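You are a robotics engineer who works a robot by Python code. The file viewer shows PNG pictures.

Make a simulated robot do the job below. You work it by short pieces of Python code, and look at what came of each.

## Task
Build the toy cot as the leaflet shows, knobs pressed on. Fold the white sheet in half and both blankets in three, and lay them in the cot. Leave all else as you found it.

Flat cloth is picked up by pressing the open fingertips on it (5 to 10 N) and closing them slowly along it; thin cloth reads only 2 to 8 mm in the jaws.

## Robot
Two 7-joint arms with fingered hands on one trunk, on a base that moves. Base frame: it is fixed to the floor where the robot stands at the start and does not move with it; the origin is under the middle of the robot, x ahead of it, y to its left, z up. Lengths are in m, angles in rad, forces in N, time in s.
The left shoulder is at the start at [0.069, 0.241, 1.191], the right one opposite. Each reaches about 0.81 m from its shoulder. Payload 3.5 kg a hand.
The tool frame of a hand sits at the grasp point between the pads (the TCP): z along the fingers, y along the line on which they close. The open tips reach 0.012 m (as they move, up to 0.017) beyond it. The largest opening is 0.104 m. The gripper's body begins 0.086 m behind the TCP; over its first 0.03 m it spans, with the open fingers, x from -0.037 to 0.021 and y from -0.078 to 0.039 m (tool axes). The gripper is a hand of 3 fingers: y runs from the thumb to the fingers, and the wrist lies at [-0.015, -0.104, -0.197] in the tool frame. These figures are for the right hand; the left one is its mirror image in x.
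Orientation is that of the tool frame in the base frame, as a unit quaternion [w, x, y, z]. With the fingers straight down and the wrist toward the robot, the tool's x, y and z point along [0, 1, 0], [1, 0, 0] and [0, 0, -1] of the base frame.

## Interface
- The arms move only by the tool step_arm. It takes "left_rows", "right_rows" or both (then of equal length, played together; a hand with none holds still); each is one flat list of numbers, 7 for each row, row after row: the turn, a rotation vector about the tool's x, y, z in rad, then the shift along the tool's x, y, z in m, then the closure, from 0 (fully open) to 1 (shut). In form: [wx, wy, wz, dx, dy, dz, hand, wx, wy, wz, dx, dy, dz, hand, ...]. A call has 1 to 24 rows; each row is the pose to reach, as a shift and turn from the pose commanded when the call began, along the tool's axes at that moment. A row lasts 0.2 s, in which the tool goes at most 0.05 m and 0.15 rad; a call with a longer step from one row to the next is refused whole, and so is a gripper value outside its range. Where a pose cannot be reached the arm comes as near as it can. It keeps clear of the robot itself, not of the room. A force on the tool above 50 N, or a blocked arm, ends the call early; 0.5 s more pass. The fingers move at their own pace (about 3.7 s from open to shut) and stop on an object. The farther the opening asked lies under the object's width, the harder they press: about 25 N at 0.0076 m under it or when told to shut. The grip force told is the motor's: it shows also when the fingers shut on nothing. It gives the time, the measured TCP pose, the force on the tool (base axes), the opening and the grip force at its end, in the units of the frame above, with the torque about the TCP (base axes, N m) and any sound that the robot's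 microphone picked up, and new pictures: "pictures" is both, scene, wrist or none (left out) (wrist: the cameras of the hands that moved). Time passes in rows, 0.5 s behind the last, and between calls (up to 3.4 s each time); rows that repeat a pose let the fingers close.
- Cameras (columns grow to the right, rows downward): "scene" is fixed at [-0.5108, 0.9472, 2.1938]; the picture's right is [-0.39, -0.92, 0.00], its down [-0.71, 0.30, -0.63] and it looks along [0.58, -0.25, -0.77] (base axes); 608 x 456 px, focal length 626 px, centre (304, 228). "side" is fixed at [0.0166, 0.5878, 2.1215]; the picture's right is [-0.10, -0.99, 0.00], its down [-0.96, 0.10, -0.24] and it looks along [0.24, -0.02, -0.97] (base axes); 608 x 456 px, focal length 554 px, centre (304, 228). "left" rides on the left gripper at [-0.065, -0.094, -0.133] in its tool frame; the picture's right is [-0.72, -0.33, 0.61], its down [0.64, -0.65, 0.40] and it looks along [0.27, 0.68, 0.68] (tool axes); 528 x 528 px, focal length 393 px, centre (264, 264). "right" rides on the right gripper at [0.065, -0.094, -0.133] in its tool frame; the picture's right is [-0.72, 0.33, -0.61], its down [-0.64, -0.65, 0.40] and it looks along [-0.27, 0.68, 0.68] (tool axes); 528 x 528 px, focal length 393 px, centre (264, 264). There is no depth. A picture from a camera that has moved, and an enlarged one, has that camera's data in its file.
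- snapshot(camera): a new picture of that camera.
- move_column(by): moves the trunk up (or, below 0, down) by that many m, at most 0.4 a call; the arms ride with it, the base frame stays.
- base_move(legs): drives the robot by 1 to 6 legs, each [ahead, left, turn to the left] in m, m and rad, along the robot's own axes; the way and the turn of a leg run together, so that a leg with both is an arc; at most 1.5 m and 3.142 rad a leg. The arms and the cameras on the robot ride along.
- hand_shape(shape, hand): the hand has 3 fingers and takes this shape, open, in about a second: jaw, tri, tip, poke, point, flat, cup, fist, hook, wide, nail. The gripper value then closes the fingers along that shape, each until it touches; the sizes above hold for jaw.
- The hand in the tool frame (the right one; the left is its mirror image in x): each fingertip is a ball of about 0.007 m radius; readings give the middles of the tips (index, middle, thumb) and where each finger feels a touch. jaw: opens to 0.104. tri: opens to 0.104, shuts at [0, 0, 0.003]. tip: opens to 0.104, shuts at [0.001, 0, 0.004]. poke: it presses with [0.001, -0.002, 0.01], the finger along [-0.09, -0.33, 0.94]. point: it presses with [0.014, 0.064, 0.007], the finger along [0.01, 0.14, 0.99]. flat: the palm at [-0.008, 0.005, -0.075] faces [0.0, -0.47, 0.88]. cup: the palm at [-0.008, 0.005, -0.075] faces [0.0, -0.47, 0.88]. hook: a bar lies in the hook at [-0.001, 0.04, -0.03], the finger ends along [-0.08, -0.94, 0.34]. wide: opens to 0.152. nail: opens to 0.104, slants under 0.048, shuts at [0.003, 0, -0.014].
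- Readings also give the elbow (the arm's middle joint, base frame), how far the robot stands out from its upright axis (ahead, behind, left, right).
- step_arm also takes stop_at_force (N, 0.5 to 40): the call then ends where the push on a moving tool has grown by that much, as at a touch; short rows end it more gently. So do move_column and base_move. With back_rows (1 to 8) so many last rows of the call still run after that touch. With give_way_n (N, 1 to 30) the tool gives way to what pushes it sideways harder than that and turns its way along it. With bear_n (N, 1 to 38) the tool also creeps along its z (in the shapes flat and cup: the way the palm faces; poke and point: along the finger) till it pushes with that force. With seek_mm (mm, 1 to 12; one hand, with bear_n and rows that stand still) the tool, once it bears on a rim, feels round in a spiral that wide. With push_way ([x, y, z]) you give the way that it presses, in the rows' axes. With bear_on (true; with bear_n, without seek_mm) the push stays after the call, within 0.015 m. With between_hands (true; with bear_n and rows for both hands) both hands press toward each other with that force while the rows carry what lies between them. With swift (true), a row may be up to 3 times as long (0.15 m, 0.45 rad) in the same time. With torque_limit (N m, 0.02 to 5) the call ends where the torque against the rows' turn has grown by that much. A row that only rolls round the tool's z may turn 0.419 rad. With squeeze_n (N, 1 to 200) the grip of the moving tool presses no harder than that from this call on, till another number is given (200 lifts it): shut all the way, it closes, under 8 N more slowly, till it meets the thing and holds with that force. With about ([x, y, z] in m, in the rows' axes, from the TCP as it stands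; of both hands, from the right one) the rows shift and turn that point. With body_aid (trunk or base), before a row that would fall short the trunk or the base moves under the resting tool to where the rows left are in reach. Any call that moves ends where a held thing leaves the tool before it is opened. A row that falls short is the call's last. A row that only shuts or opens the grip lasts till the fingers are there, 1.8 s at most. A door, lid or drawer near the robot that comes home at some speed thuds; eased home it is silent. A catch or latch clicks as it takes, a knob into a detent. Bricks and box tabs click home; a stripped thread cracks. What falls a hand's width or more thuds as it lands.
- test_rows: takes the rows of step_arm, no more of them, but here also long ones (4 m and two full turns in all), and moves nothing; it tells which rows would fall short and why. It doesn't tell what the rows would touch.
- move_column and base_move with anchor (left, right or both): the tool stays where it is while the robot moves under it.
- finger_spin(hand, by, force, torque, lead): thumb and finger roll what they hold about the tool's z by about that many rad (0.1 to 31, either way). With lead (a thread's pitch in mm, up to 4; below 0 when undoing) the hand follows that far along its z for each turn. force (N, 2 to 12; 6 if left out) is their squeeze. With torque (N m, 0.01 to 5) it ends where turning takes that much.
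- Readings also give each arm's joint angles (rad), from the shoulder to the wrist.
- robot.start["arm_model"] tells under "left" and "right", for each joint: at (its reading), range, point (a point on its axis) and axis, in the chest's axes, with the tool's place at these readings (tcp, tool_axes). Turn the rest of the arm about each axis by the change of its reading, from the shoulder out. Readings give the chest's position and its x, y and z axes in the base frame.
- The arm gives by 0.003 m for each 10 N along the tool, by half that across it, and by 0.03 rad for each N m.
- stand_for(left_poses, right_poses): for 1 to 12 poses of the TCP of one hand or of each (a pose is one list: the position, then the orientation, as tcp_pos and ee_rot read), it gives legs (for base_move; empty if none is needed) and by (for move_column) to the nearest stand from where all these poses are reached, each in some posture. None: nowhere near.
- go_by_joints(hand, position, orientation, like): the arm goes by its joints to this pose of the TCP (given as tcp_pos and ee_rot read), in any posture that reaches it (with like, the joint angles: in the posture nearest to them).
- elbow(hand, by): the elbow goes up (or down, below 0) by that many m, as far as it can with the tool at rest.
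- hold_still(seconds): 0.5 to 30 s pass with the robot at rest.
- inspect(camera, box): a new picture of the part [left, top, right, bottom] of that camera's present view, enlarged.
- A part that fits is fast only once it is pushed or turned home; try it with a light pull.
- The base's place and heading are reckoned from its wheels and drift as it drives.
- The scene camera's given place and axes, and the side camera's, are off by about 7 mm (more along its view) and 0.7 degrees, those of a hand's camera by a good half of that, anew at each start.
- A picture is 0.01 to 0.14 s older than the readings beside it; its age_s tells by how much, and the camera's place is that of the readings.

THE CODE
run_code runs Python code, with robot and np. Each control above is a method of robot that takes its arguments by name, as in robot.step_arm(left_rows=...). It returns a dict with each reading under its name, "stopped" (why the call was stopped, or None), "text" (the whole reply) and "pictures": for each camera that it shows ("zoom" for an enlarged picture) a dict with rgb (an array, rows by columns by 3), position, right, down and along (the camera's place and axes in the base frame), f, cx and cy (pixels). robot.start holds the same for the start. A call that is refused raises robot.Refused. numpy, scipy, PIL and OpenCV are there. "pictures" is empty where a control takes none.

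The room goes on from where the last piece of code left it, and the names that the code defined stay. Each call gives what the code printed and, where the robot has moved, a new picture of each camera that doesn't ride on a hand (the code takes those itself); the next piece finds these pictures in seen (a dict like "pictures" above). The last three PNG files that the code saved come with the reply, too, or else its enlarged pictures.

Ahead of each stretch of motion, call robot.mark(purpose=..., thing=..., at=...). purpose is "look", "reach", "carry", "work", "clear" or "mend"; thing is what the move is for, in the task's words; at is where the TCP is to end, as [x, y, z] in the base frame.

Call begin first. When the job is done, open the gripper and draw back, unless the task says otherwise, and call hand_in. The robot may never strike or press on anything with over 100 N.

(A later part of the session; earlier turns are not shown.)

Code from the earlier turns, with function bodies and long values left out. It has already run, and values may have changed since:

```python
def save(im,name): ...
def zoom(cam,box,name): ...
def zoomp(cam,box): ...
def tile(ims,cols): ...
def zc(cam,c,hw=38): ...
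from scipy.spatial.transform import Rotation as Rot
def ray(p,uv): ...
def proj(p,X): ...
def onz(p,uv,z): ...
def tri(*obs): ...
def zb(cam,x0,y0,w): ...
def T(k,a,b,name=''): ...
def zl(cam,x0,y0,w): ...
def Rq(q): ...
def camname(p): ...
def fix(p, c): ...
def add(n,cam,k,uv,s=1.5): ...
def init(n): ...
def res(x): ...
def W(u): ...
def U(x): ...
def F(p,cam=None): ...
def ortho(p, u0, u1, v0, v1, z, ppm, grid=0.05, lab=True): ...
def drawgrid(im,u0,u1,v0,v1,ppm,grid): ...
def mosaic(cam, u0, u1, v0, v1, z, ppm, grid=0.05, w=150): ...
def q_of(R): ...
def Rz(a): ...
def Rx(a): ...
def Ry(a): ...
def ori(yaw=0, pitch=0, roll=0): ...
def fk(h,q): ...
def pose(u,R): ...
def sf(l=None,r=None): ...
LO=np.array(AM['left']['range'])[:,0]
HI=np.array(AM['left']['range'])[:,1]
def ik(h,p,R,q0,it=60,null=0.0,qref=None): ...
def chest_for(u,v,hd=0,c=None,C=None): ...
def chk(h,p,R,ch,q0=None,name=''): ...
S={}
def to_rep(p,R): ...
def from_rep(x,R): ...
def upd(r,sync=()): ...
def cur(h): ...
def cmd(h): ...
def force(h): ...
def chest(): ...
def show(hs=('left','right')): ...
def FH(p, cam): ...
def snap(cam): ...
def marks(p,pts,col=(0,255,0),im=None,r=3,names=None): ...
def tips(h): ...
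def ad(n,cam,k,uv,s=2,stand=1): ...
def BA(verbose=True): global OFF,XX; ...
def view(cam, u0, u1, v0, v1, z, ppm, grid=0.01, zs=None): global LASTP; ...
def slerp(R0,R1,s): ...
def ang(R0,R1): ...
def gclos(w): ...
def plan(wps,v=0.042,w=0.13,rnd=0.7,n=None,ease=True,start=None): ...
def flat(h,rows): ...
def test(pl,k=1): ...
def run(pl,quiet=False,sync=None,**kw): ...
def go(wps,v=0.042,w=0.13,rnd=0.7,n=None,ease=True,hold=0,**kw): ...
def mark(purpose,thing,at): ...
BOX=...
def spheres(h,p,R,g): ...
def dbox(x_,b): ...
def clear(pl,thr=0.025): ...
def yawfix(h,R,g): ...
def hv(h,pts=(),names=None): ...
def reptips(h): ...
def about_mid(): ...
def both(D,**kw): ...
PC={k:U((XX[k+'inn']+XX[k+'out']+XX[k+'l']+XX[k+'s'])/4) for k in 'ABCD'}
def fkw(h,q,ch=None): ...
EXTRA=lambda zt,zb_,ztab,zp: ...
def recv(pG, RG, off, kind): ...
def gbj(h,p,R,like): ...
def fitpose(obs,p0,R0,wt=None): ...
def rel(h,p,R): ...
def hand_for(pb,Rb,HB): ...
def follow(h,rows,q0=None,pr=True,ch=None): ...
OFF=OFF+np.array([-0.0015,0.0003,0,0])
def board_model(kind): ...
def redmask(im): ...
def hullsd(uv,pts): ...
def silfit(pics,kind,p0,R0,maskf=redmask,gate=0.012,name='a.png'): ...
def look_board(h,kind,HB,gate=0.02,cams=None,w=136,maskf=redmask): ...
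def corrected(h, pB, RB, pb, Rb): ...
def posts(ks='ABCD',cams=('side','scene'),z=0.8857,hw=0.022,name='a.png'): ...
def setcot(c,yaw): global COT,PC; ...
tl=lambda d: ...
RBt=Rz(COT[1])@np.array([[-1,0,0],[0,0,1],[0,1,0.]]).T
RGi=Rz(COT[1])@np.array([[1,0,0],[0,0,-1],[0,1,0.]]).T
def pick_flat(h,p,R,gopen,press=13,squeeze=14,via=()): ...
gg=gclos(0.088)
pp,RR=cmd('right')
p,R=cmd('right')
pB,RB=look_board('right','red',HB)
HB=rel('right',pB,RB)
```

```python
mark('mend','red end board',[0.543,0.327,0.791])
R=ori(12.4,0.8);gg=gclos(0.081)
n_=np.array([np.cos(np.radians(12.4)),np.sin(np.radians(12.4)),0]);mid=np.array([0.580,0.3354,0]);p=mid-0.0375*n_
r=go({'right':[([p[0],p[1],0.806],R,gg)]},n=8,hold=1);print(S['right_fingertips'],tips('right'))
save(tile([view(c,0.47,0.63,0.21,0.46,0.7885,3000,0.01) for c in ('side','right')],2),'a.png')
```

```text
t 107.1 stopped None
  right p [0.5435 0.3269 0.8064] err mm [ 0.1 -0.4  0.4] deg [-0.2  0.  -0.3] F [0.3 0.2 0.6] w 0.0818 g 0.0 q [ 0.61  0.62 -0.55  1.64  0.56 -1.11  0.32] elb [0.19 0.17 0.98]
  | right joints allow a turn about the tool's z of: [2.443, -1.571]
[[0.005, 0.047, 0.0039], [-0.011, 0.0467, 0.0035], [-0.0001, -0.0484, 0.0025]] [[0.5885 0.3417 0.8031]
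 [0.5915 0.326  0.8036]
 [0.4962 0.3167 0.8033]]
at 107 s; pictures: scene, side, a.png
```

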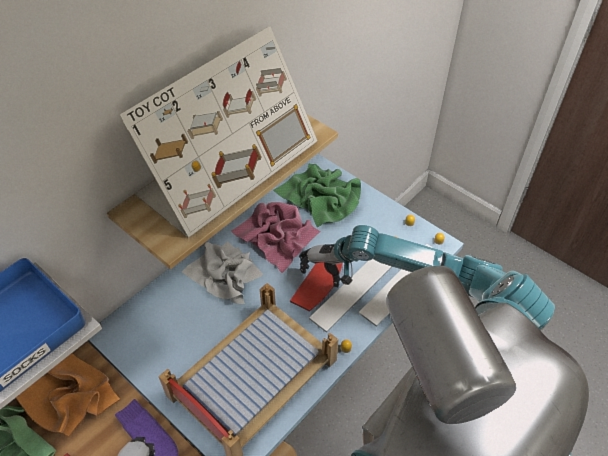

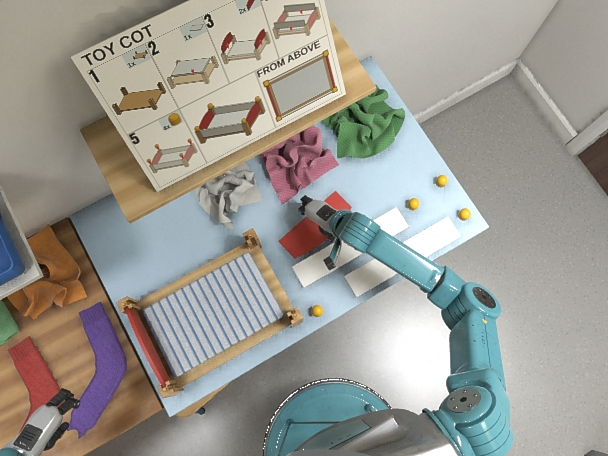

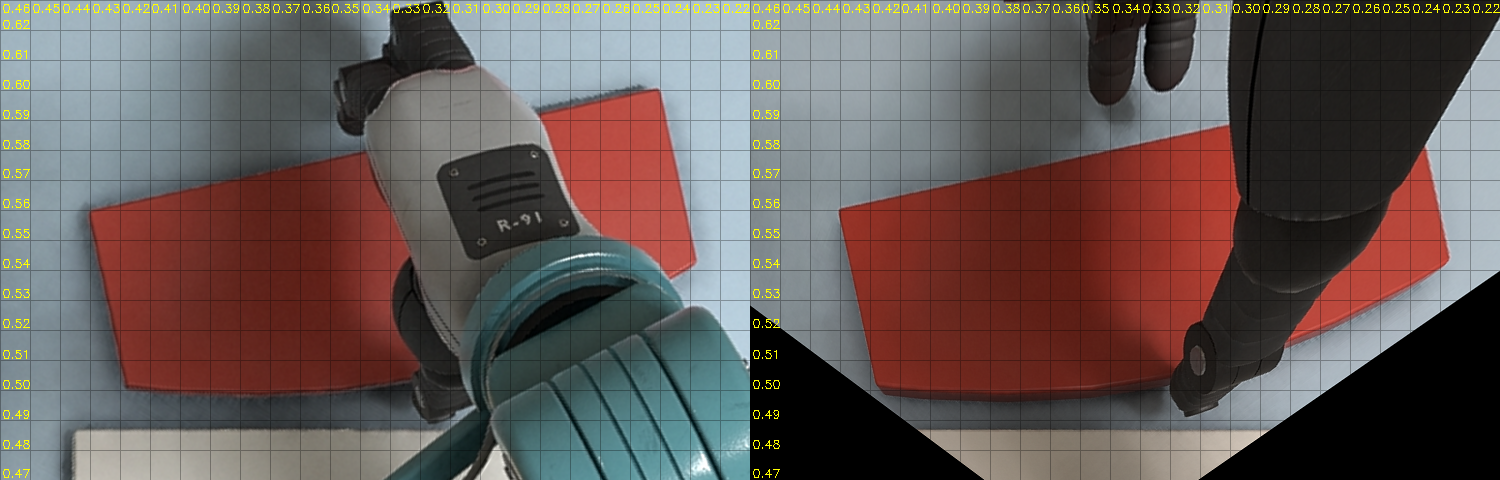

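```python
pp,RR=cmd('right')
r=go({'right':[([pp[0],pp[1],0.7922],)]},v=0.005,ease=False,stop_at_force=3);print(tips('right'))
if cur('right')[0][2]<0.7935:
    pp,RR=cmd('right')
    r=run({'right':[(pp,RR,1.0)]*2},squeeze_n=6);print(tips('right'))
    r=run({'right':[(pp,RR,1.0)]*6},bear_n=18);print(tips('right'),S['right_fingertips'])
    mark('carry','red end board',[0.476,0.483,0.875])
    p,R=cmd('right')
    r=go({'right':[(p+[0,0,0.012],),(p+[0,0,0.022],)]},v=[0.004,0.004],rnd=0.3,quiet=True);upd(S,('right',));show(('right',))
    print(S['right_fingertips'])
    save(tile([hv('right'),zl('right',150,230,240)['rgb']],2),'a.png')
```

```text
t 108.1 stopped None
  right p [0.5437 0.3273 0.7919] err mm [ 0.3 -0.1 -0.3] deg [-0.2  0.  -0.3] F [-0.1  0.2  0.7] w 0.0818 g 0.0 q [ 0.6   0.61 -0.56  1.61  0.55 -1.07  0.31] elb [0.19 0.18 0.97]
  | right joints allow a turn about the tool's z of: [2.269, -1.571]
[[0.5886 0.342  0.7886]
 [0.5917 0.3263 0.7891]
 [0.4964 0.3171 0.7888]]
t 109.3 stopped None
  right p [0.5437 0.3275 0.7924] err mm [0.4 0.1 0.2] deg [-0.1 -0.  -0.3] F [-0.4  0.3  1.3] w 0.076 g 6.1 q [ 0.6   0.61 -0.56  1.61  0.55 -1.07  0.31] elb [0.19 0.18 0.97]
  | left_mean force: [-0.2, -0.14, -1.08]
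  | right_mean force: [-0.5, -0.06, 0.81]
  | right_touch: [[0.0063, 0.0379, 0.0061], [-0.0105, 0.038, 0.0057], [-0.0001, -0.0392, 0.0049]]
  | right joints allow a turn about the tool's z of: [2.269, -1.571]
[[0.5846 0.3419 0.7886]
 [0.5876 0.3255 0.7896]
 [0.4989 0.3176 0.7886]]
t 110.7 stopped None
  right p [0.5453 0.3279 0.7911] err mm [0. 0. 0.] deg [0. 0. 0.] F [-1.1 -0.6 16.9] w 0.0748 g 6.7 q [ 0.61  0.6  -0.56  1.59  0.56 -1.06  0.3 ] elb [0.19 0.18 0.97]
  | left_mean force: [-0.15, -0.09, -1.04]
  | right_mean force: [-0.96, -0.87, 13.38]
  | right_touch: [[0.0056, 0.0363, 0.0047], [-0.0099, 0.04, 0.0086], [0.0022, -0.0484, 0.0075]]
  | right joints allow a turn about the tool's z of: [2.269, -1.571]
[[0.5842 0.3422 0.7878]
 [0.589  0.3267 0.7874]
 [0.4993 0.3184 0.7881]] [[0.0056, 0.041, 0.0038], [-0.0106, 0.0423, 0.0043], [0.0007, -0.047, 0.0025]]
t 112.8 stopped stopped in row 8 (right hand): the held thing left the tool; the commanded pose is now the measured one
  right p [0.5432 0.327  0.8027] err mm [0. 0. 0.] deg [0. 0. 0.] F [-0.4  0.2 -0.6] w 0.0529 g 0.0 q [ 0.61  0.62 -0.55  1.63  0.56 -1.1   0.3 ] elb [0.19 0.17 0.97]
  | right joints allow a turn about the tool's z of: [2.443, -1.571]
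  | stopped in row 8 (right hand): the held thing left the tool; the commanded pose is now the measured one
t 112.8 stopped stopped in row 8 (right hand): the held thing left the tool; the commanded pose is now the measured one
  right p [0.5432 0.327  0.8027] err mm [0. 0. 0.] deg [0. 0. 0.] F [-0.4  0.2 -0.6] w 0.0529 g 0.0 q [ 0.61  0.62 -0.55  1.63  0.56 -1.1   0.3 ] elb [0.19 0.17 0.97]
  | right joints allow a turn about the tool's z of: [2.443, -1.571]
  | stopped in row 8 (right hand): the held thing left the tool; the commanded pose is now the measured one
[[0.0058, 0.0316, 0.0038], [-0.0108, 0.0348, 0.0038], [-0.0001, -0.0344, 0.0028]]
at 113 s; pictures: scene, side, a.png
```

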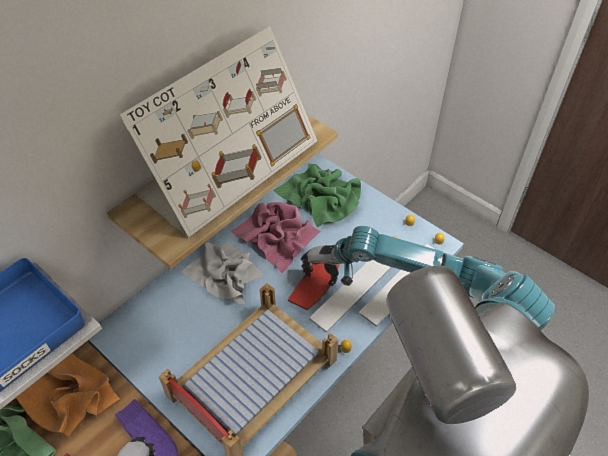

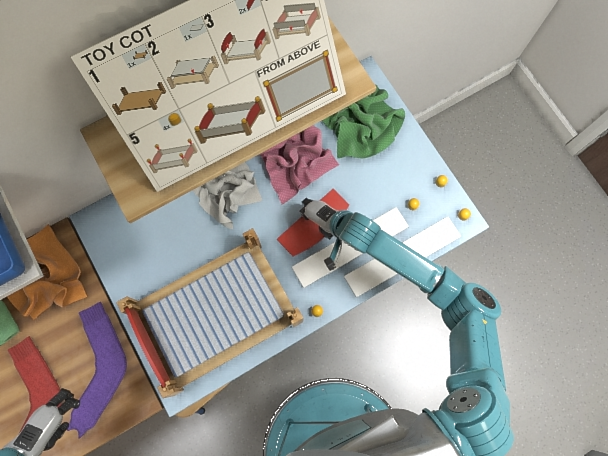

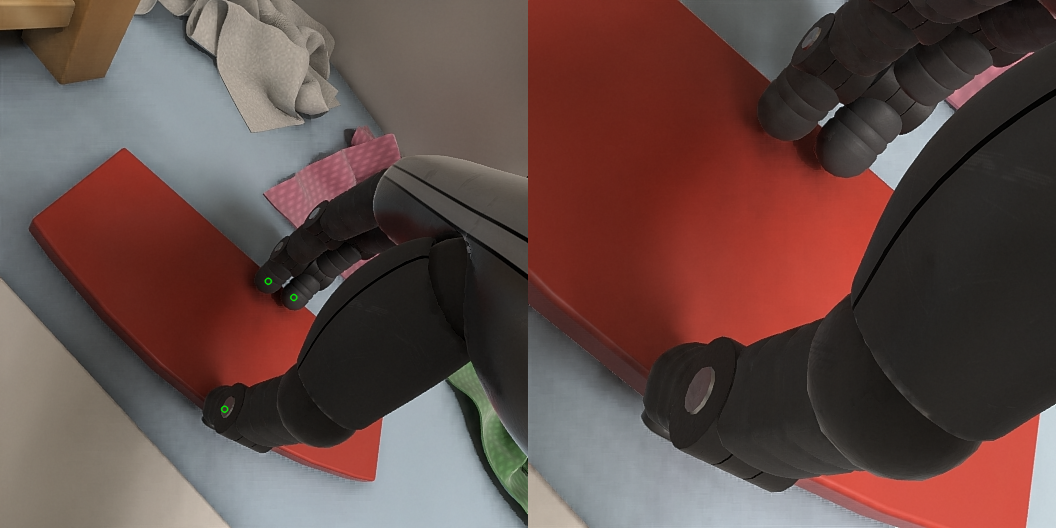

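```python
def chk(h,p,R,ch,seeds=None,name='',pr=True):
    c,C=ch;best=None;m=1 if h=='right' else -1
    for q0 in seeds or ([0.4,0.7,-0.4,1.6,0.6,-1.1,0.2],[1.3,0.2,-1.4,1.6,1.0,-1.4,1.0],[-0.4,0.3,0,1.5,0,0.6,0],[0.7,0.6,-0.6,1.6,1.8,-1.2,-1.0],[0.8,0.7,-0.8,1.5,1.8,-1.1,1.9]):
        q,e=ik(h,C.T@(np.array(p)-c),C.T@R,q0,null=0.3,it=50);mg=np.min(np.minimum(q-LO,HI-q));sc=(e<1e-3)*10+min(mg,0.45)-e-0.3*(q[1]>1.4)
        if best is None or sc>best[0]+0.02: best=(sc,q,e,mg)
    _,q,e,mg=best;Pj=fk(h,q)[2]@C.T+c
    if pr: print('%-9s %-5s e=%.3f'%(name,h,e),np.round(q,2),'elb',np.round(Pj[3],2),'wr',np.round(Pj[5],2),'marg %.2f'%mg)
    return q
for stand in ((-0.01,0.47),(0.03,0.55)):
    ch=chest_for(*stand);print(stand)
    for h,p,R,n in [('right',[0.55,-0.06,0.786],ori(0),'edge'),('right',[0.455,0.483,0.88],RGi,'endR'),('right',[0.315,0.18,0.785],ori(0,62),'pinch'),('right',[0.373,0.65,0.94],ori(0),'near'),('right',[0.373,0.65,0.865],ori(0),'near'),('right',[0.583,0.65,0.94],ori(0),'far'),('right',[0.583,0.65,0.865],ori(0),'far'),
       ('right',[0.375,0.81,0.91],ori(75),'pC'),('right',[0.585,0.807,0.91],ori(45),'pD'),('left',[0.361,0.436,0.80],ori(-40),'K1')]: chk(h,p,R,ch,name=n)
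```

```text
(-0.01, 0.47)
edge      right e=0.000 [ 0.63  0.84 -0.29  1.02  1.06 -0.87 -0.3 ] elb [0.18 0.01 1.02] wr [ 0.45 -0.08  0.98] marg 0.98
endR      right e=0.000 [ 0.48  0.18 -0.37  1.66  1.12 -1.46  2.09] elb [0.18 0.19 0.92] wr [0.44 0.29 0.98] marg 0.55
pinch     right e=0.000 [-0.64  0.2   0.04  1.77  0.2   0.73 -0.01] elb [-0.13  0.17  0.96] wr [0.09 0.16 0.79] marg 0.52
near      right e=0.000 [ 1.48 -0.35 -1.59  1.52  0.73 -1.79  1.79] elb [0.32 0.36 1.13] wr [0.27 0.63 1.14] marg 0.05
near      right e=0.000 [ 1.26 -0.34 -1.66  1.44  0.51 -1.72  1.75] elb [0.31 0.36 1.07] wr [0.27 0.63 1.06] marg 0.06
far       right e=0.098 [ 1.55 -0.38 -1.47  0.43  0.77 -1.2   1.11] elb [0.33 0.37 1.15] wr [0.54 0.55 1.13] marg 0.02
far       right e=0.103 [ 1.38 -0.38 -1.44  0.22  0.61 -1.03  1.1 ] elb [0.32 0.37 1.11] wr [0.55 0.5  1.04] marg 0.02
pC        right e=0.161 [ 1.4  -0.38 -1.51  0.82  1.14 -0.92  0.13] elb [0.32 0.37 1.11] wr [0.44 0.62 1.08] marg 0.02
pD        right e=0.274 [ 1.48 -0.38 -1.02  0.05  0.7  -0.81  0.18] elb [0.33 0.36 1.14] wr [0.58 0.46 1.08] marg 0.02
K1        left  e=0.000 [ 0.47  0.22 -1.01  2.01  0.16 -1.38  0.43] elb [0.17 0.75 0.91] wr [0.29 0.51 1.  ] marg 0.50
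(0.03, 0.55)
edge      right e=0.000 [ 0.65  0.91 -0.22  0.78  1.29 -0.88 -0.66] elb [0.22 0.07 1.04] wr [ 0.45 -0.08  0.98] marg 0.75
endR      right e=0.000 [ 0.33  0.4  -0.27  1.84  1.29 -1.48  2.06] elb [0.18 0.2  0.92] wr [0.44 0.29 0.98] marg 0.53
pinch     right e=0.000 [-0.69  0.16  0.32  1.68 -0.07  0.86  0.4 ] elb [-0.1   0.25  0.97] wr [0.09 0.16 0.79] marg 0.47
near      right e=0.000 [ 1.74 -0.18 -1.77  1.96  0.98 -1.73  2.15] elb [0.39 0.39 1.19] wr [0.27 0.63 1.14] marg 0.23
near      right e=0.000 [ 1.37 -0.13 -1.79  1.88  0.62 -1.81  2.01] elb [0.38 0.38 1.09] wr [0.27 0.63 1.06] marg 0.20
far       right e=0.000 [ 1.53 -0.1  -1.52  1.26  0.74 -1.45  1.39] elb [0.39 0.37 1.14] wr [0.48 0.63 1.14] marg 0.30
far       right e=0.000 [ 1.33 -0.13 -1.5   1.16  0.55 -1.37  1.36] elb [0.37 0.38 1.08] wr [0.48 0.63 1.06] marg 0.27
pC        right e=0.000 [ 1.35 -0.3  -1.52  1.39  0.96 -1.05  0.41] elb [0.36 0.43 1.09] wr [0.36 0.71 1.11] marg 0.10
pD        right e=0.098 [ 1.47 -0.38 -1.42  0.26  1.14 -0.83  0.17] elb [0.36 0.45 1.13] wr [0.6  0.59 1.08] marg 0.02
K1        left  e=0.000 [ 0.99  0.1  -1.64  1.88  0.28 -1.36  1.11] elb [0.33 0.79 0.99] wr [0.29 0.51 1.  ] marg 0.50
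at 113 s; pictures: none, as the robot has not moved
```

```python
def basepose():
    x_,y_,hd=S['robot x, y, heading'];p,R=from_rep([x_,y_,0],Rot.from_euler('z',hd).as_matrix());return p[:2],np.degrees(np.arctan2(R[1,0],R[0,0]))
def drive(u,v,hd=0,**kw):
    p,h0=basepose();th=np.radians(hd-h0);d=np.r_[np.array([u,v])-p,0]
    tw=Rot.from_euler('z',-np.radians(h0)-th/2).apply(d)/(np.sinc(th/2/np.pi))
    r=upd(robot.base_move(legs=[[float(tw[0]),float(tw[1]),float(th)]],**kw),('left','right'));show();print(basepose());return r
mark('mend','red end board',[0.55,0.305,0.791])
print(basepose())
r=drive(0.03,0.545,anchor='both')
save(tile([view(c,0.47,0.63,0.21,0.50,0.7885,2800,0.01) for c in ('side','right')],2),'a.png')
```

```text
(array([-0.0202,  0.5768]), np.float64(0.1653150727136584))
t 115.3 stopped None
  left p [0.4223 0.9786 0.9704] err mm [0. 0. 0.] deg [0. 0. 0.] F [-0.4 -0.4 -0.9] w 0.0295 g 0.2 q [ 0.53  1.86 -0.8   1.84  2.66 -0.74 -1.4 ] elb [0.09 1.08 1.26]
  right p [0.5446 0.3268 0.803 ] err mm [0. 0. 0.] deg [0. 0. 0.] F [-0.  -0.3 -0.1] w 0.0 g 2.7 q [ 0.48  0.63 -0.56  1.86  0.45 -1.18  0.45] elb [0.21 0.14 0.96]
(array([0.0284, 0.5441]), np.float64(0.3944981907659915))
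at 115 s; pictures: scene, side, a.png
```

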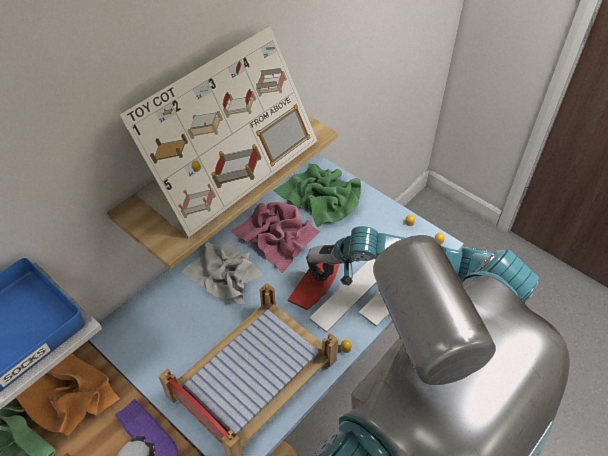

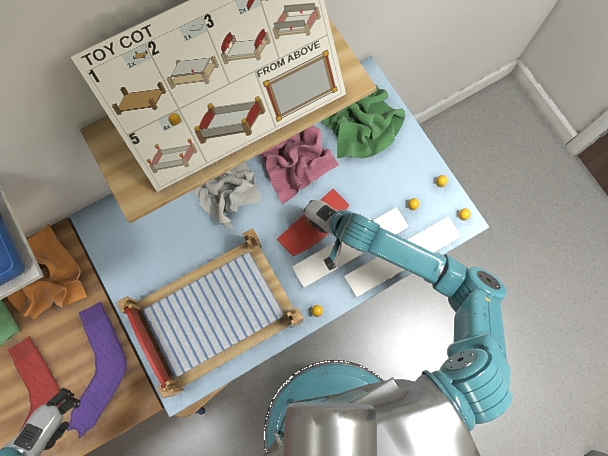

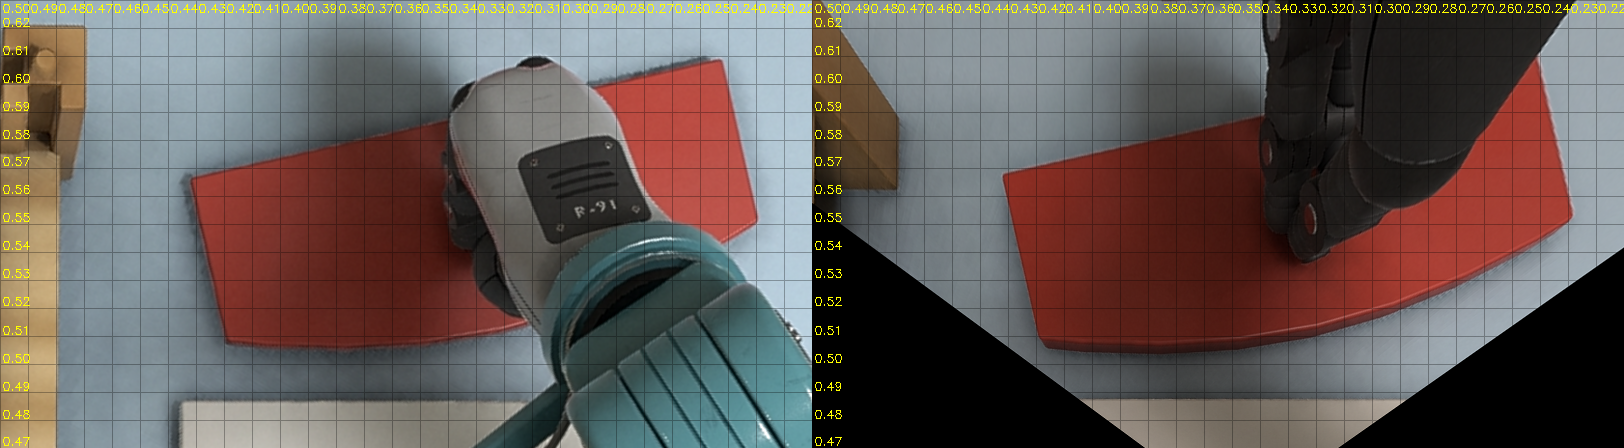

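```python
OFF=OFF+np.array([0.0013,0,0,0])
R=ori(12.85);gg=gclos(0.085)
r=go({'right':[([0.5555,0.3066,0.808],R,gg)]},n=8,hold=5,quiet=True);print(S['right_fingertips'])
r=go({'right':[([0.5555,0.3066,0.7926],R,gg)]},v=0.006,ease=False,stop_at_force=3);print(tips('right'))
if cur('right')[0][2]<0.794:
    pp,RR=cmd('right')
    r=run({'right':[(pp,RR,1.0)]*2},squeeze_n=7)
    mark('carry','red end board',[0.56,-0.06,0.792])
    r=go({'right':[([0.56,0.20,0.7924],ori(0)),([0.56,-0.04,0.7924],)]},v=0.03,w=0.06)
    save(tile([view(c,0.49,0.63,-0.16,0.10,0.7885,3000,0.01) for c in ('side','right')],2),'a.png')
```

```text
[[0.0055, 0.0502, 0.0039], [-0.0115, 0.0488, 0.0034], [0.0, -0.0497, 0.0037]]
t 119.0 stopped None
  right p [0.555  0.3066 0.7924] err mm [-0.5  0.  -0.2] deg [ 0.1 -0.1  0.1] F [-0.2  0.4  0.7] w 0.0829 g 0.0 q [ 0.5   0.65 -0.55  1.77  0.51 -1.12  0.38] elb [0.21 0.13 0.97]
  | right joints allow a turn about the tool's z of: [2.793, -2.094]
[[0.6026 0.3233 0.7886]
 [0.6051 0.3064 0.7891]
 [0.5065 0.2955 0.7887]]
t 120.3 stopped None
  right p [0.555  0.3064 0.7937] err mm [-0.5 -0.2  1.1] deg [ 0.1 -0.1  0. ] F [-0.7 -0.   2.2] w 0.0726 g 5.0 q [ 0.5   0.65 -0.55  1.78  0.52 -1.12  0.38] elb [0.21 0.13 0.97]
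  | left_mean force: [-0.4, -0.34, -1.04]
  | right_mean force: [-0.58, -0.13, 1.25]
  | right_touch: [[0.006, 0.039, 0.0075], [-0.0107, 0.038, 0.0058], [0.0, -0.0386, 0.0062]]
  | right joints allow a turn about the tool's z of: [2.793, -2.094]
t 123.5 stopped None
  right p [ 0.5602 -0.0391  0.7936] err mm [0.2 0.9 1.2] deg [0.1 0.2 0.3] F [-0.3  1.6  2.6] w 0.0704 g 5.0 q [ 0.61  0.94 -0.28  0.92  1.26 -0.86 -0.49] elb [0.21 0.07 1.04]
  | right_touch: [[0.0059, 0.0381, 0.0057], [-0.0112, 0.0385, 0.0064], [-0.0001, -0.0387, 0.0063]]
  | right joints allow a turn about the tool's z of: [1.92, -0.349]
at 123 s; pictures: scene, side, a.png
```

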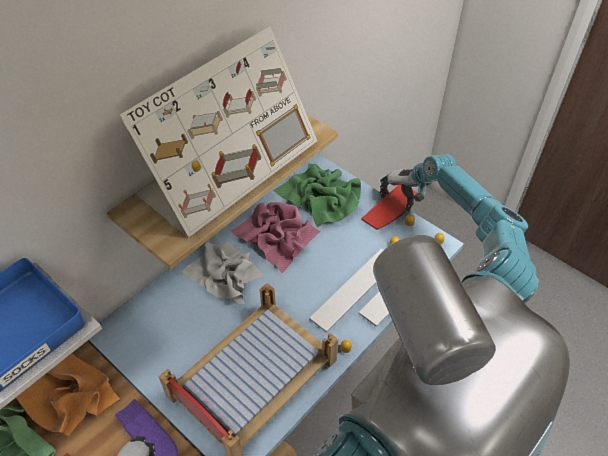

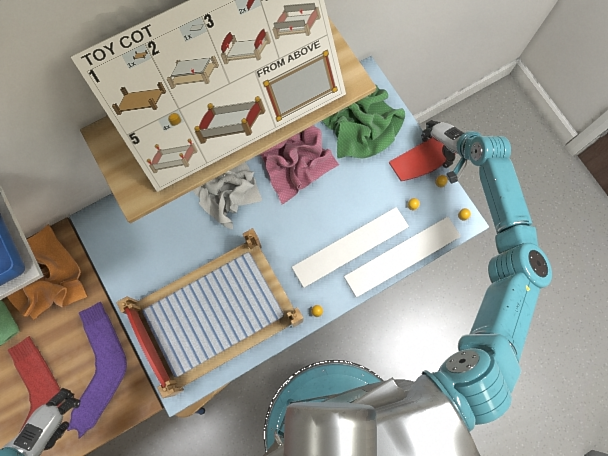

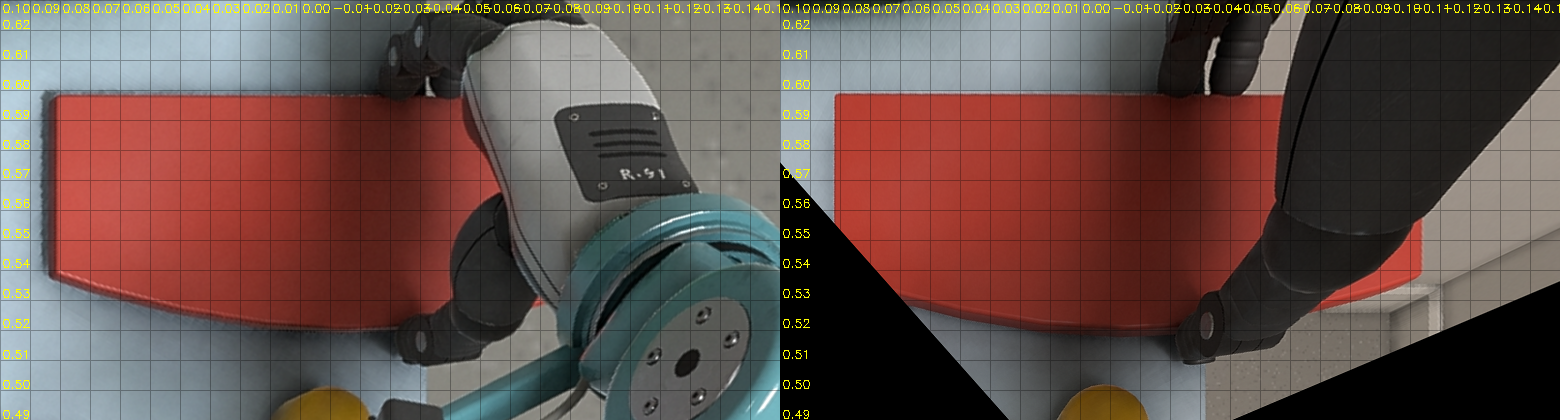

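```python
gg=gclos(0.083)
pp,RR=cmd('right')
run({'right':[(pp,RR,gg)]},quiet=True)
r=go({'right':[([0.5608,-0.0595,0.793],),([0.5608,-0.0595,0.7865],)]},v=[0.01,0.004],rnd=0.2,stop_at_force=3);print(tips('right'))
if cur('right')[0][2]<0.788:
    pp,RR=cmd('right')
    r=run({'right':[(pp,RR,1.0)]*2},squeeze_n=16);print(tips('right'),S['right_fingertips'])
    save(tile([hv('right'),zl('right',150,230,240)['rgb']],2),'a.png')
```

```text
t 126.4 stopped None
  right p [ 0.5613 -0.0596  0.7867] err mm [ 0.5 -0.1  0.2] deg [-0.1  0.2  0.3] F [-0.8 -0.2  0.6] w 0.0817 g 0.0 q [ 0.71  0.9  -0.27  0.74  1.29 -0.87 -0.65] elb [0.23 0.07 1.04]
  | right joints allow a turn about the tool's z of: [1.745, -0.175]
[[ 0.6095 -0.0537  0.7823]
 [ 0.6101 -0.0708  0.7817]
 [ 0.5111 -0.0601  0.7834]]
t 127.8 stopped None
  right p [ 0.5613 -0.0597  0.7867] err mm [ 0.5 -0.2  0.2] deg [-0.1  0.2  0.3] F [-0.8 -0.2  0.5] w 0.0678 g 16.0 q [ 0.71  0.9  -0.27  0.74  1.29 -0.87 -0.65] elb [0.23 0.07 1.04]
  | left_mean force: [-0.32, -0.34, -1.0]
  | right_mean force: [-0.78, -0.31, 0.5]
  | right_touch: [[0.0056, 0.0367, 0.004], [-0.0114, 0.0373, 0.0033], [0.0002, -0.035, 0.0036]]
  | right joints allow a turn about the tool's z of: [1.745, -0.175]
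[[ 0.6033 -0.0536  0.7828]
 [ 0.6038 -0.0707  0.7833]
 [ 0.521  -0.0607  0.784 ]] [[0.0059, 0.0421, 0.0038], [-0.0112, 0.0425, 0.0033], [-0.0007, -0.0403, 0.0029]]
at 128 s; pictures: scene, side, a.png
```

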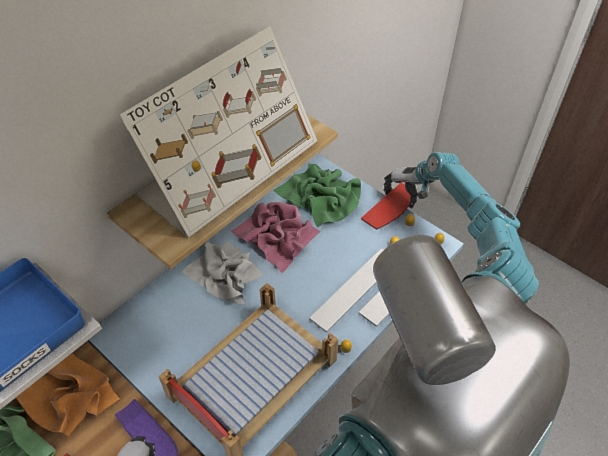

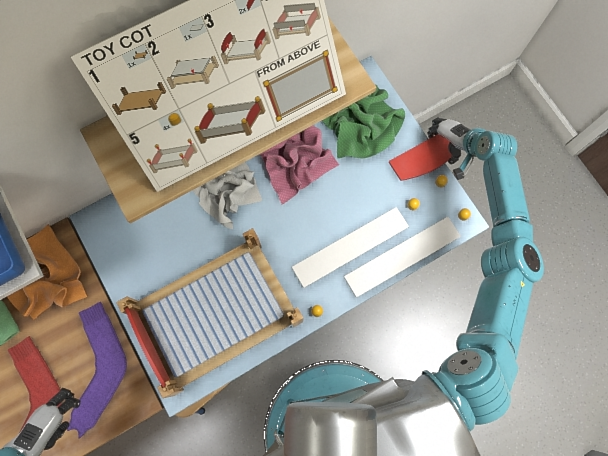

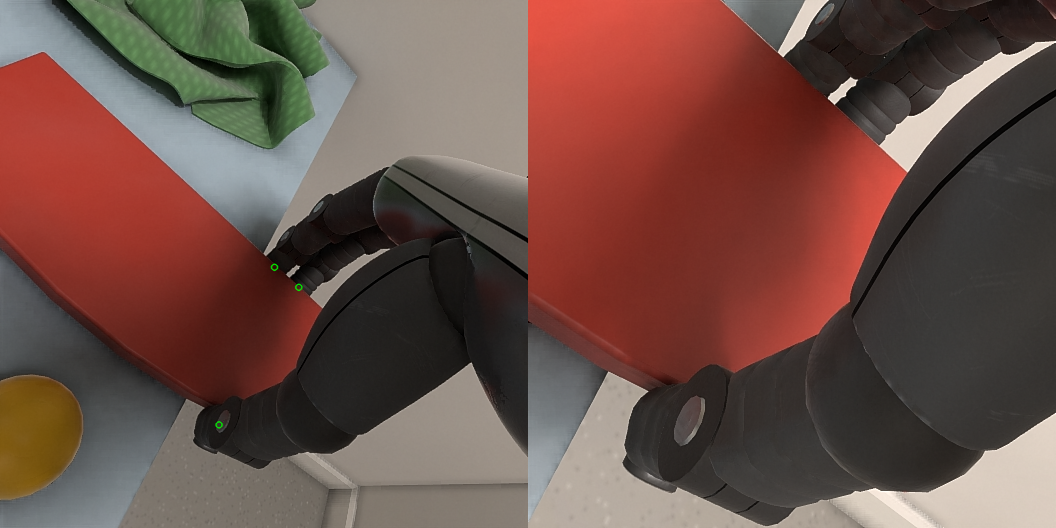

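```python
mark('carry','red end board',[0.435,0.483,0.875])
r=go({'right':[([0.5608,-0.059,0.80],),([0.558,0.0,0.812],),([0.55,0.06,0.83],)]},v=[0.007,0.025,0.03],rnd=0.25)
HB=(np.array([0.043,0.037,0.002]),np.array([[-1,0,0],[0,-1,0],[0,0,1.]]).T)
pB,RB=look_board('right','red',HB);HB=rel('right',pB,RB);print(HB)
```

```text
t 129.8 stopped None
  right p [0.5502 0.0602 0.8296] err mm [ 0.2  0.2 -0.4] deg [-0.2  0.1  0.2] F [-0.2 -0.2 -1.2] w 0.0674 g 16.0 q [ 0.4   1.06 -0.3   1.5   1.01 -0.9   0.11] elb [0.17 0.05 1.05]
  | right_touch: [[0.0052, 0.0369, 0.0036], [-0.0109, 0.0378, 0.0033], [0.0012, -0.0373, 0.0029]]
  | right joints allow a turn about the tool's z of: [2.443, -1.222]
fit median mm 0.23 [377, 279, 351]
bottom ends [0.5868 0.0065 0.8313] [0.5884 0.1999 0.8168] up [-0.9994  0.0109  0.0339]
(array([0.0429, 0.0376, 0.0053]), array([[-0.9974,  0.0149, -0.0702],
       [-0.0127, -0.9994, -0.0326],
       [-0.0706, -0.0317,  0.997 ]]))
at 130 s; pictures: scene, side, a.png
```

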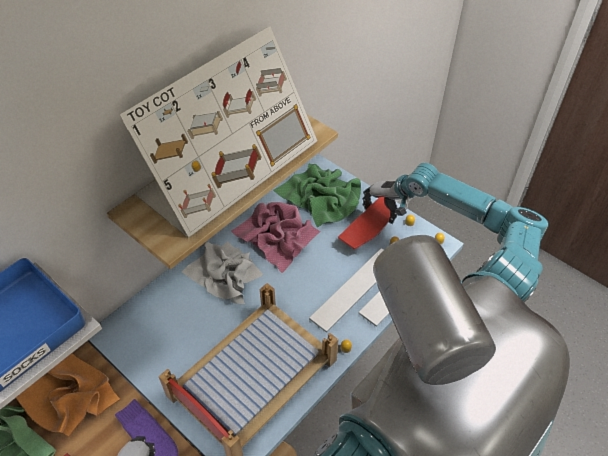

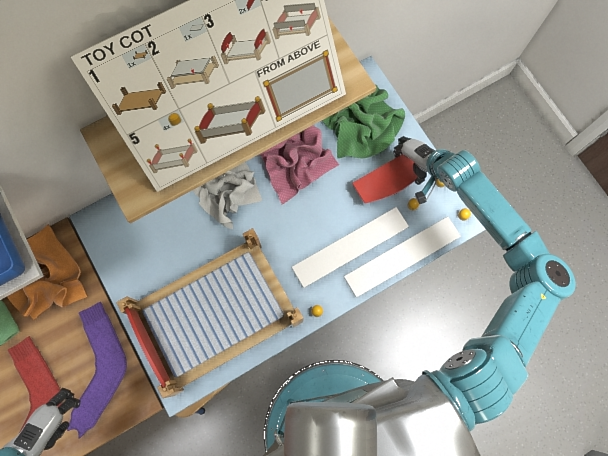

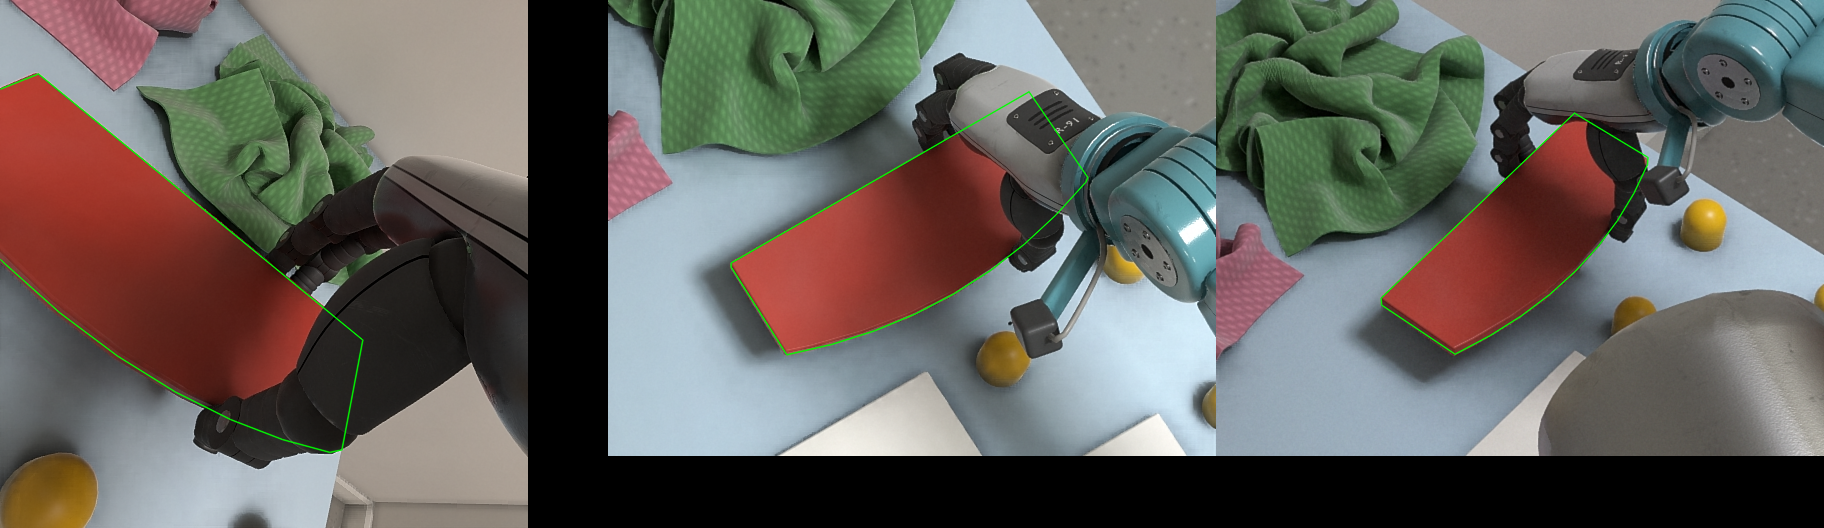

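```python
cR=(PC['A']+PC['B'])/2
HBn=(np.array([0.0429,0.0376,0.003]),np.array([[-1,0,0],[0,-1,0],[0,0,1.]]).T)
pH,RH=hand_for(np.array([cR[0],cR[1],0.906]),RBt,HBn);print(pH)
R0_=cmd('right')[1]
pl=plan({'right':[([0.52,0.17,0.885],slerp(R0_,RH,0.3)),([0.47,0.32,0.94],slerp(R0_,RH,0.72)),(pH+[0,-0.05,0.012],RH),(pH,RH)]},v=0.03,w=0.11)
clear(pl,0.03)
for p,R,_ in pl['right']:
    b_=(p+R@HBn[0])+board_model('red')@(R@HBn[1]).T;print(np.round(min(dbox(x_,BOX[k]) for x_ in b_ for k in ('A','B','table','plate')),3),end=' ')
t=test(pl)
if t.startswith('every'):
    run(pl);pB,RB=look_board('right','red',HBn);HB=rel('right',pB,RB);print(HB,PC);posts(name='b.png')
```

```text
[0.4329 0.4864 0.9436]
rows 23 close: {}
0.045 0.048 0.052 0.056 0.061 0.065 0.069 0.073 0.077 0.081 0.085 0.091 0.096 0.103 0.109 0.102 0.089 0.075 0.061 0.045 0.024 0.012 0.01 test: every row is in reach
right fingertips at the last pose, as now bent (base frame): [[0.187, 0.64, 0.902], [0.171, 0.633, 0.902], [0.182, 0.637, 0.985]]
t 134.8 stopped None
  right p [0.4325 0.4863 0.9437] err mm [-0.4 -0.1  0.1] deg [0.1 0.4 0.1] F [-0.8 -1.9 -1. ] w 0.0674 g 16.0 q [ 0.37  0.49 -0.3   2.06  1.37 -1.48  2.31] elb [0.19 0.17 0.94]
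  | right_touch: [[0.0053, 0.0371, 0.0048], [-0.0114, 0.0375, 0.004], [0.0008, -0.0369, 0.0028]]
  | right joints allow a turn about the tool's z of: [1.745, -1.396]
fit median mm 0.19 [364, 288, 212]
bottom ends [0.3796 0.4873 0.9079] [0.5735 0.4889 0.9021] up [0.0301 0.0143 0.9994]
(array([0.0443, 0.0385, 0.0023]), array([[-0.9995,  0.0231, -0.0204],
       [-0.0234, -0.9996,  0.0156],
       [-0.02  ,  0.0161,  0.9997]])) {'A': array([0.5809, 0.4873, 0.8857]), 'B': array([0.3709, 0.4903, 0.8857]), 'C': array([0.3753, 0.8103, 0.8857]), 'D': array([0.5853, 0.8073, 0.8857])}
at 135 s; pictures: scene, side, a.png, b.png
```

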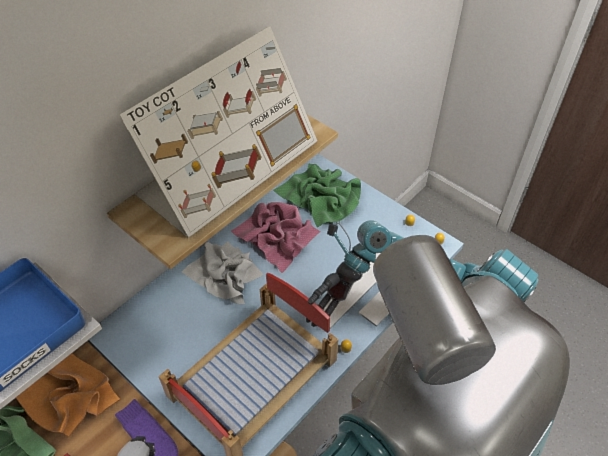

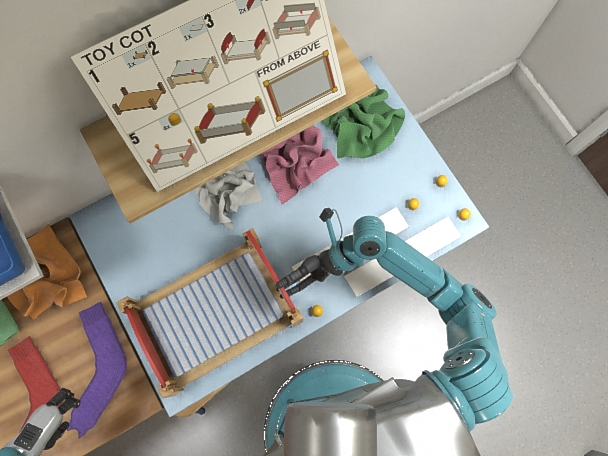

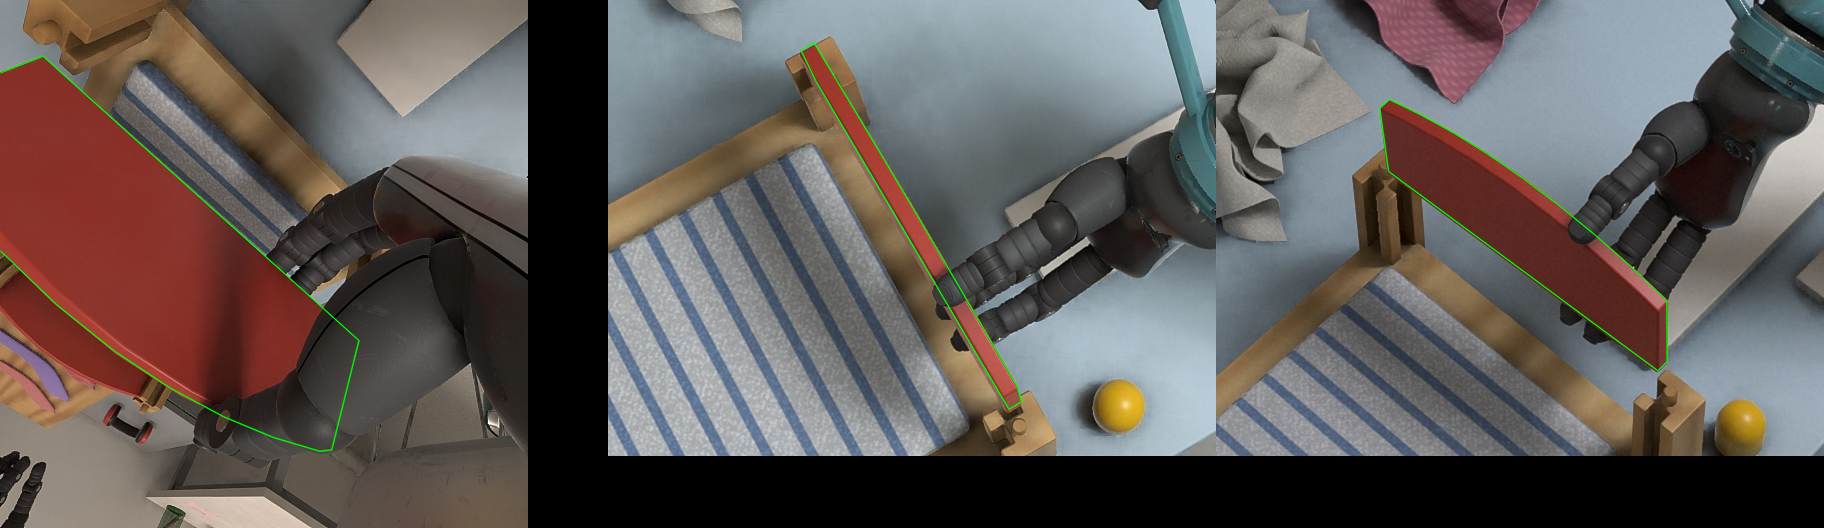

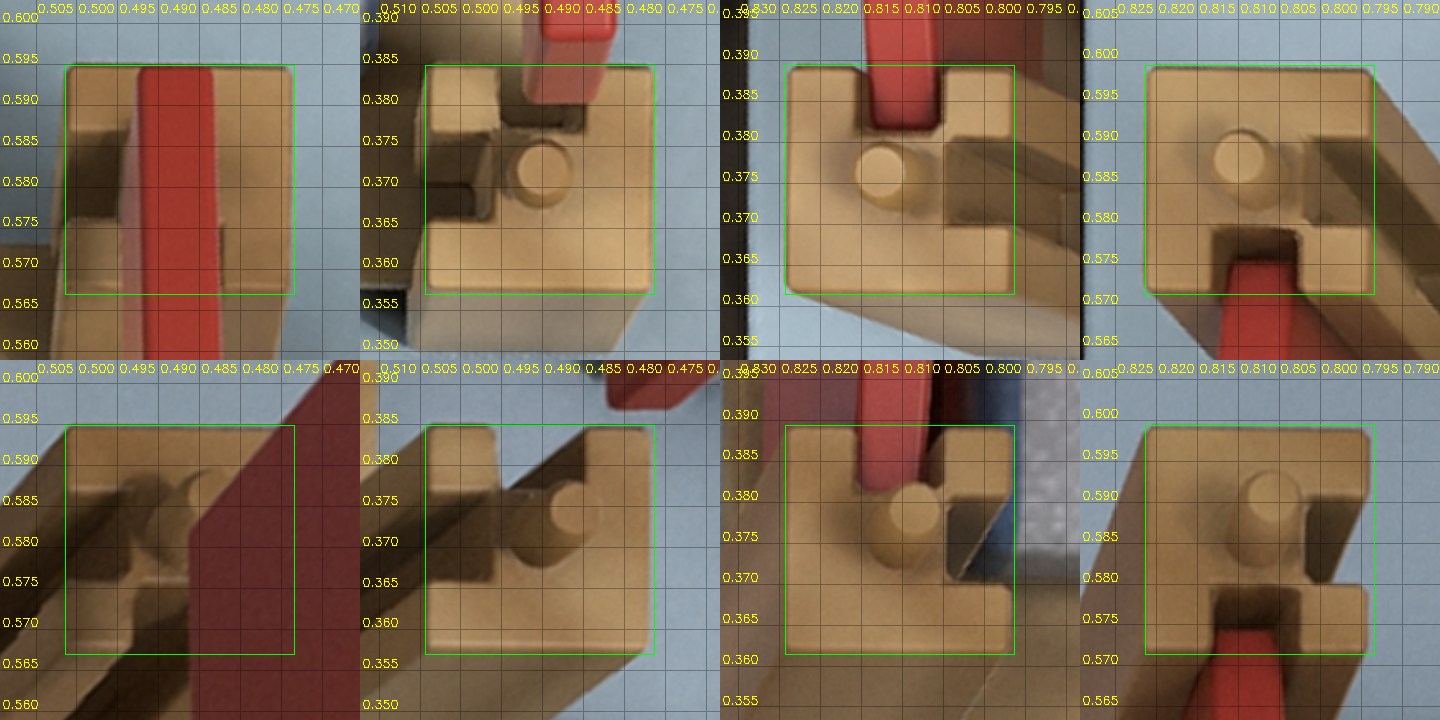

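```python
cR=cR+[0,0.0002,0]
r=go({'right':[corrected('right',pB,RB,np.array([cR[0],cR[1],z]),RBt) for z in (0.897,0.889)]},v=0.006,w=0.02,rnd=0.3)
pB,RB=look_board('right','red',HB);HB=rel('right',pB,RB);posts('AB',name='b.png')
```

```text
t 136.1 stopped None
  right p [0.4309 0.4878 0.9261] err mm [-0.2  0.  -0.1] deg [-0.   0.1 -0.1] F [-1.1 -0.9 -1. ] w 0.0674 g 16.4 q [ 0.3   0.49 -0.3   2.06  1.32 -1.42  2.25] elb [0.17 0.17 0.93]
  | right_touch: [[0.006, 0.0369, 0.004], [-0.0112, 0.0365, 0.004], [0.0016, -0.0361, 0.0025]]
  | right joints allow a turn about the tool's z of: [1.92, -1.222]
fit median mm 0.19 [398, 275, 342]
bottom ends [0.3791 0.4909 0.8884] [0.573  0.4867 0.8901] up [-0.0089  0.0046  0.9999]
at 136 s; pictures: scene, side, a.png, b.png
```

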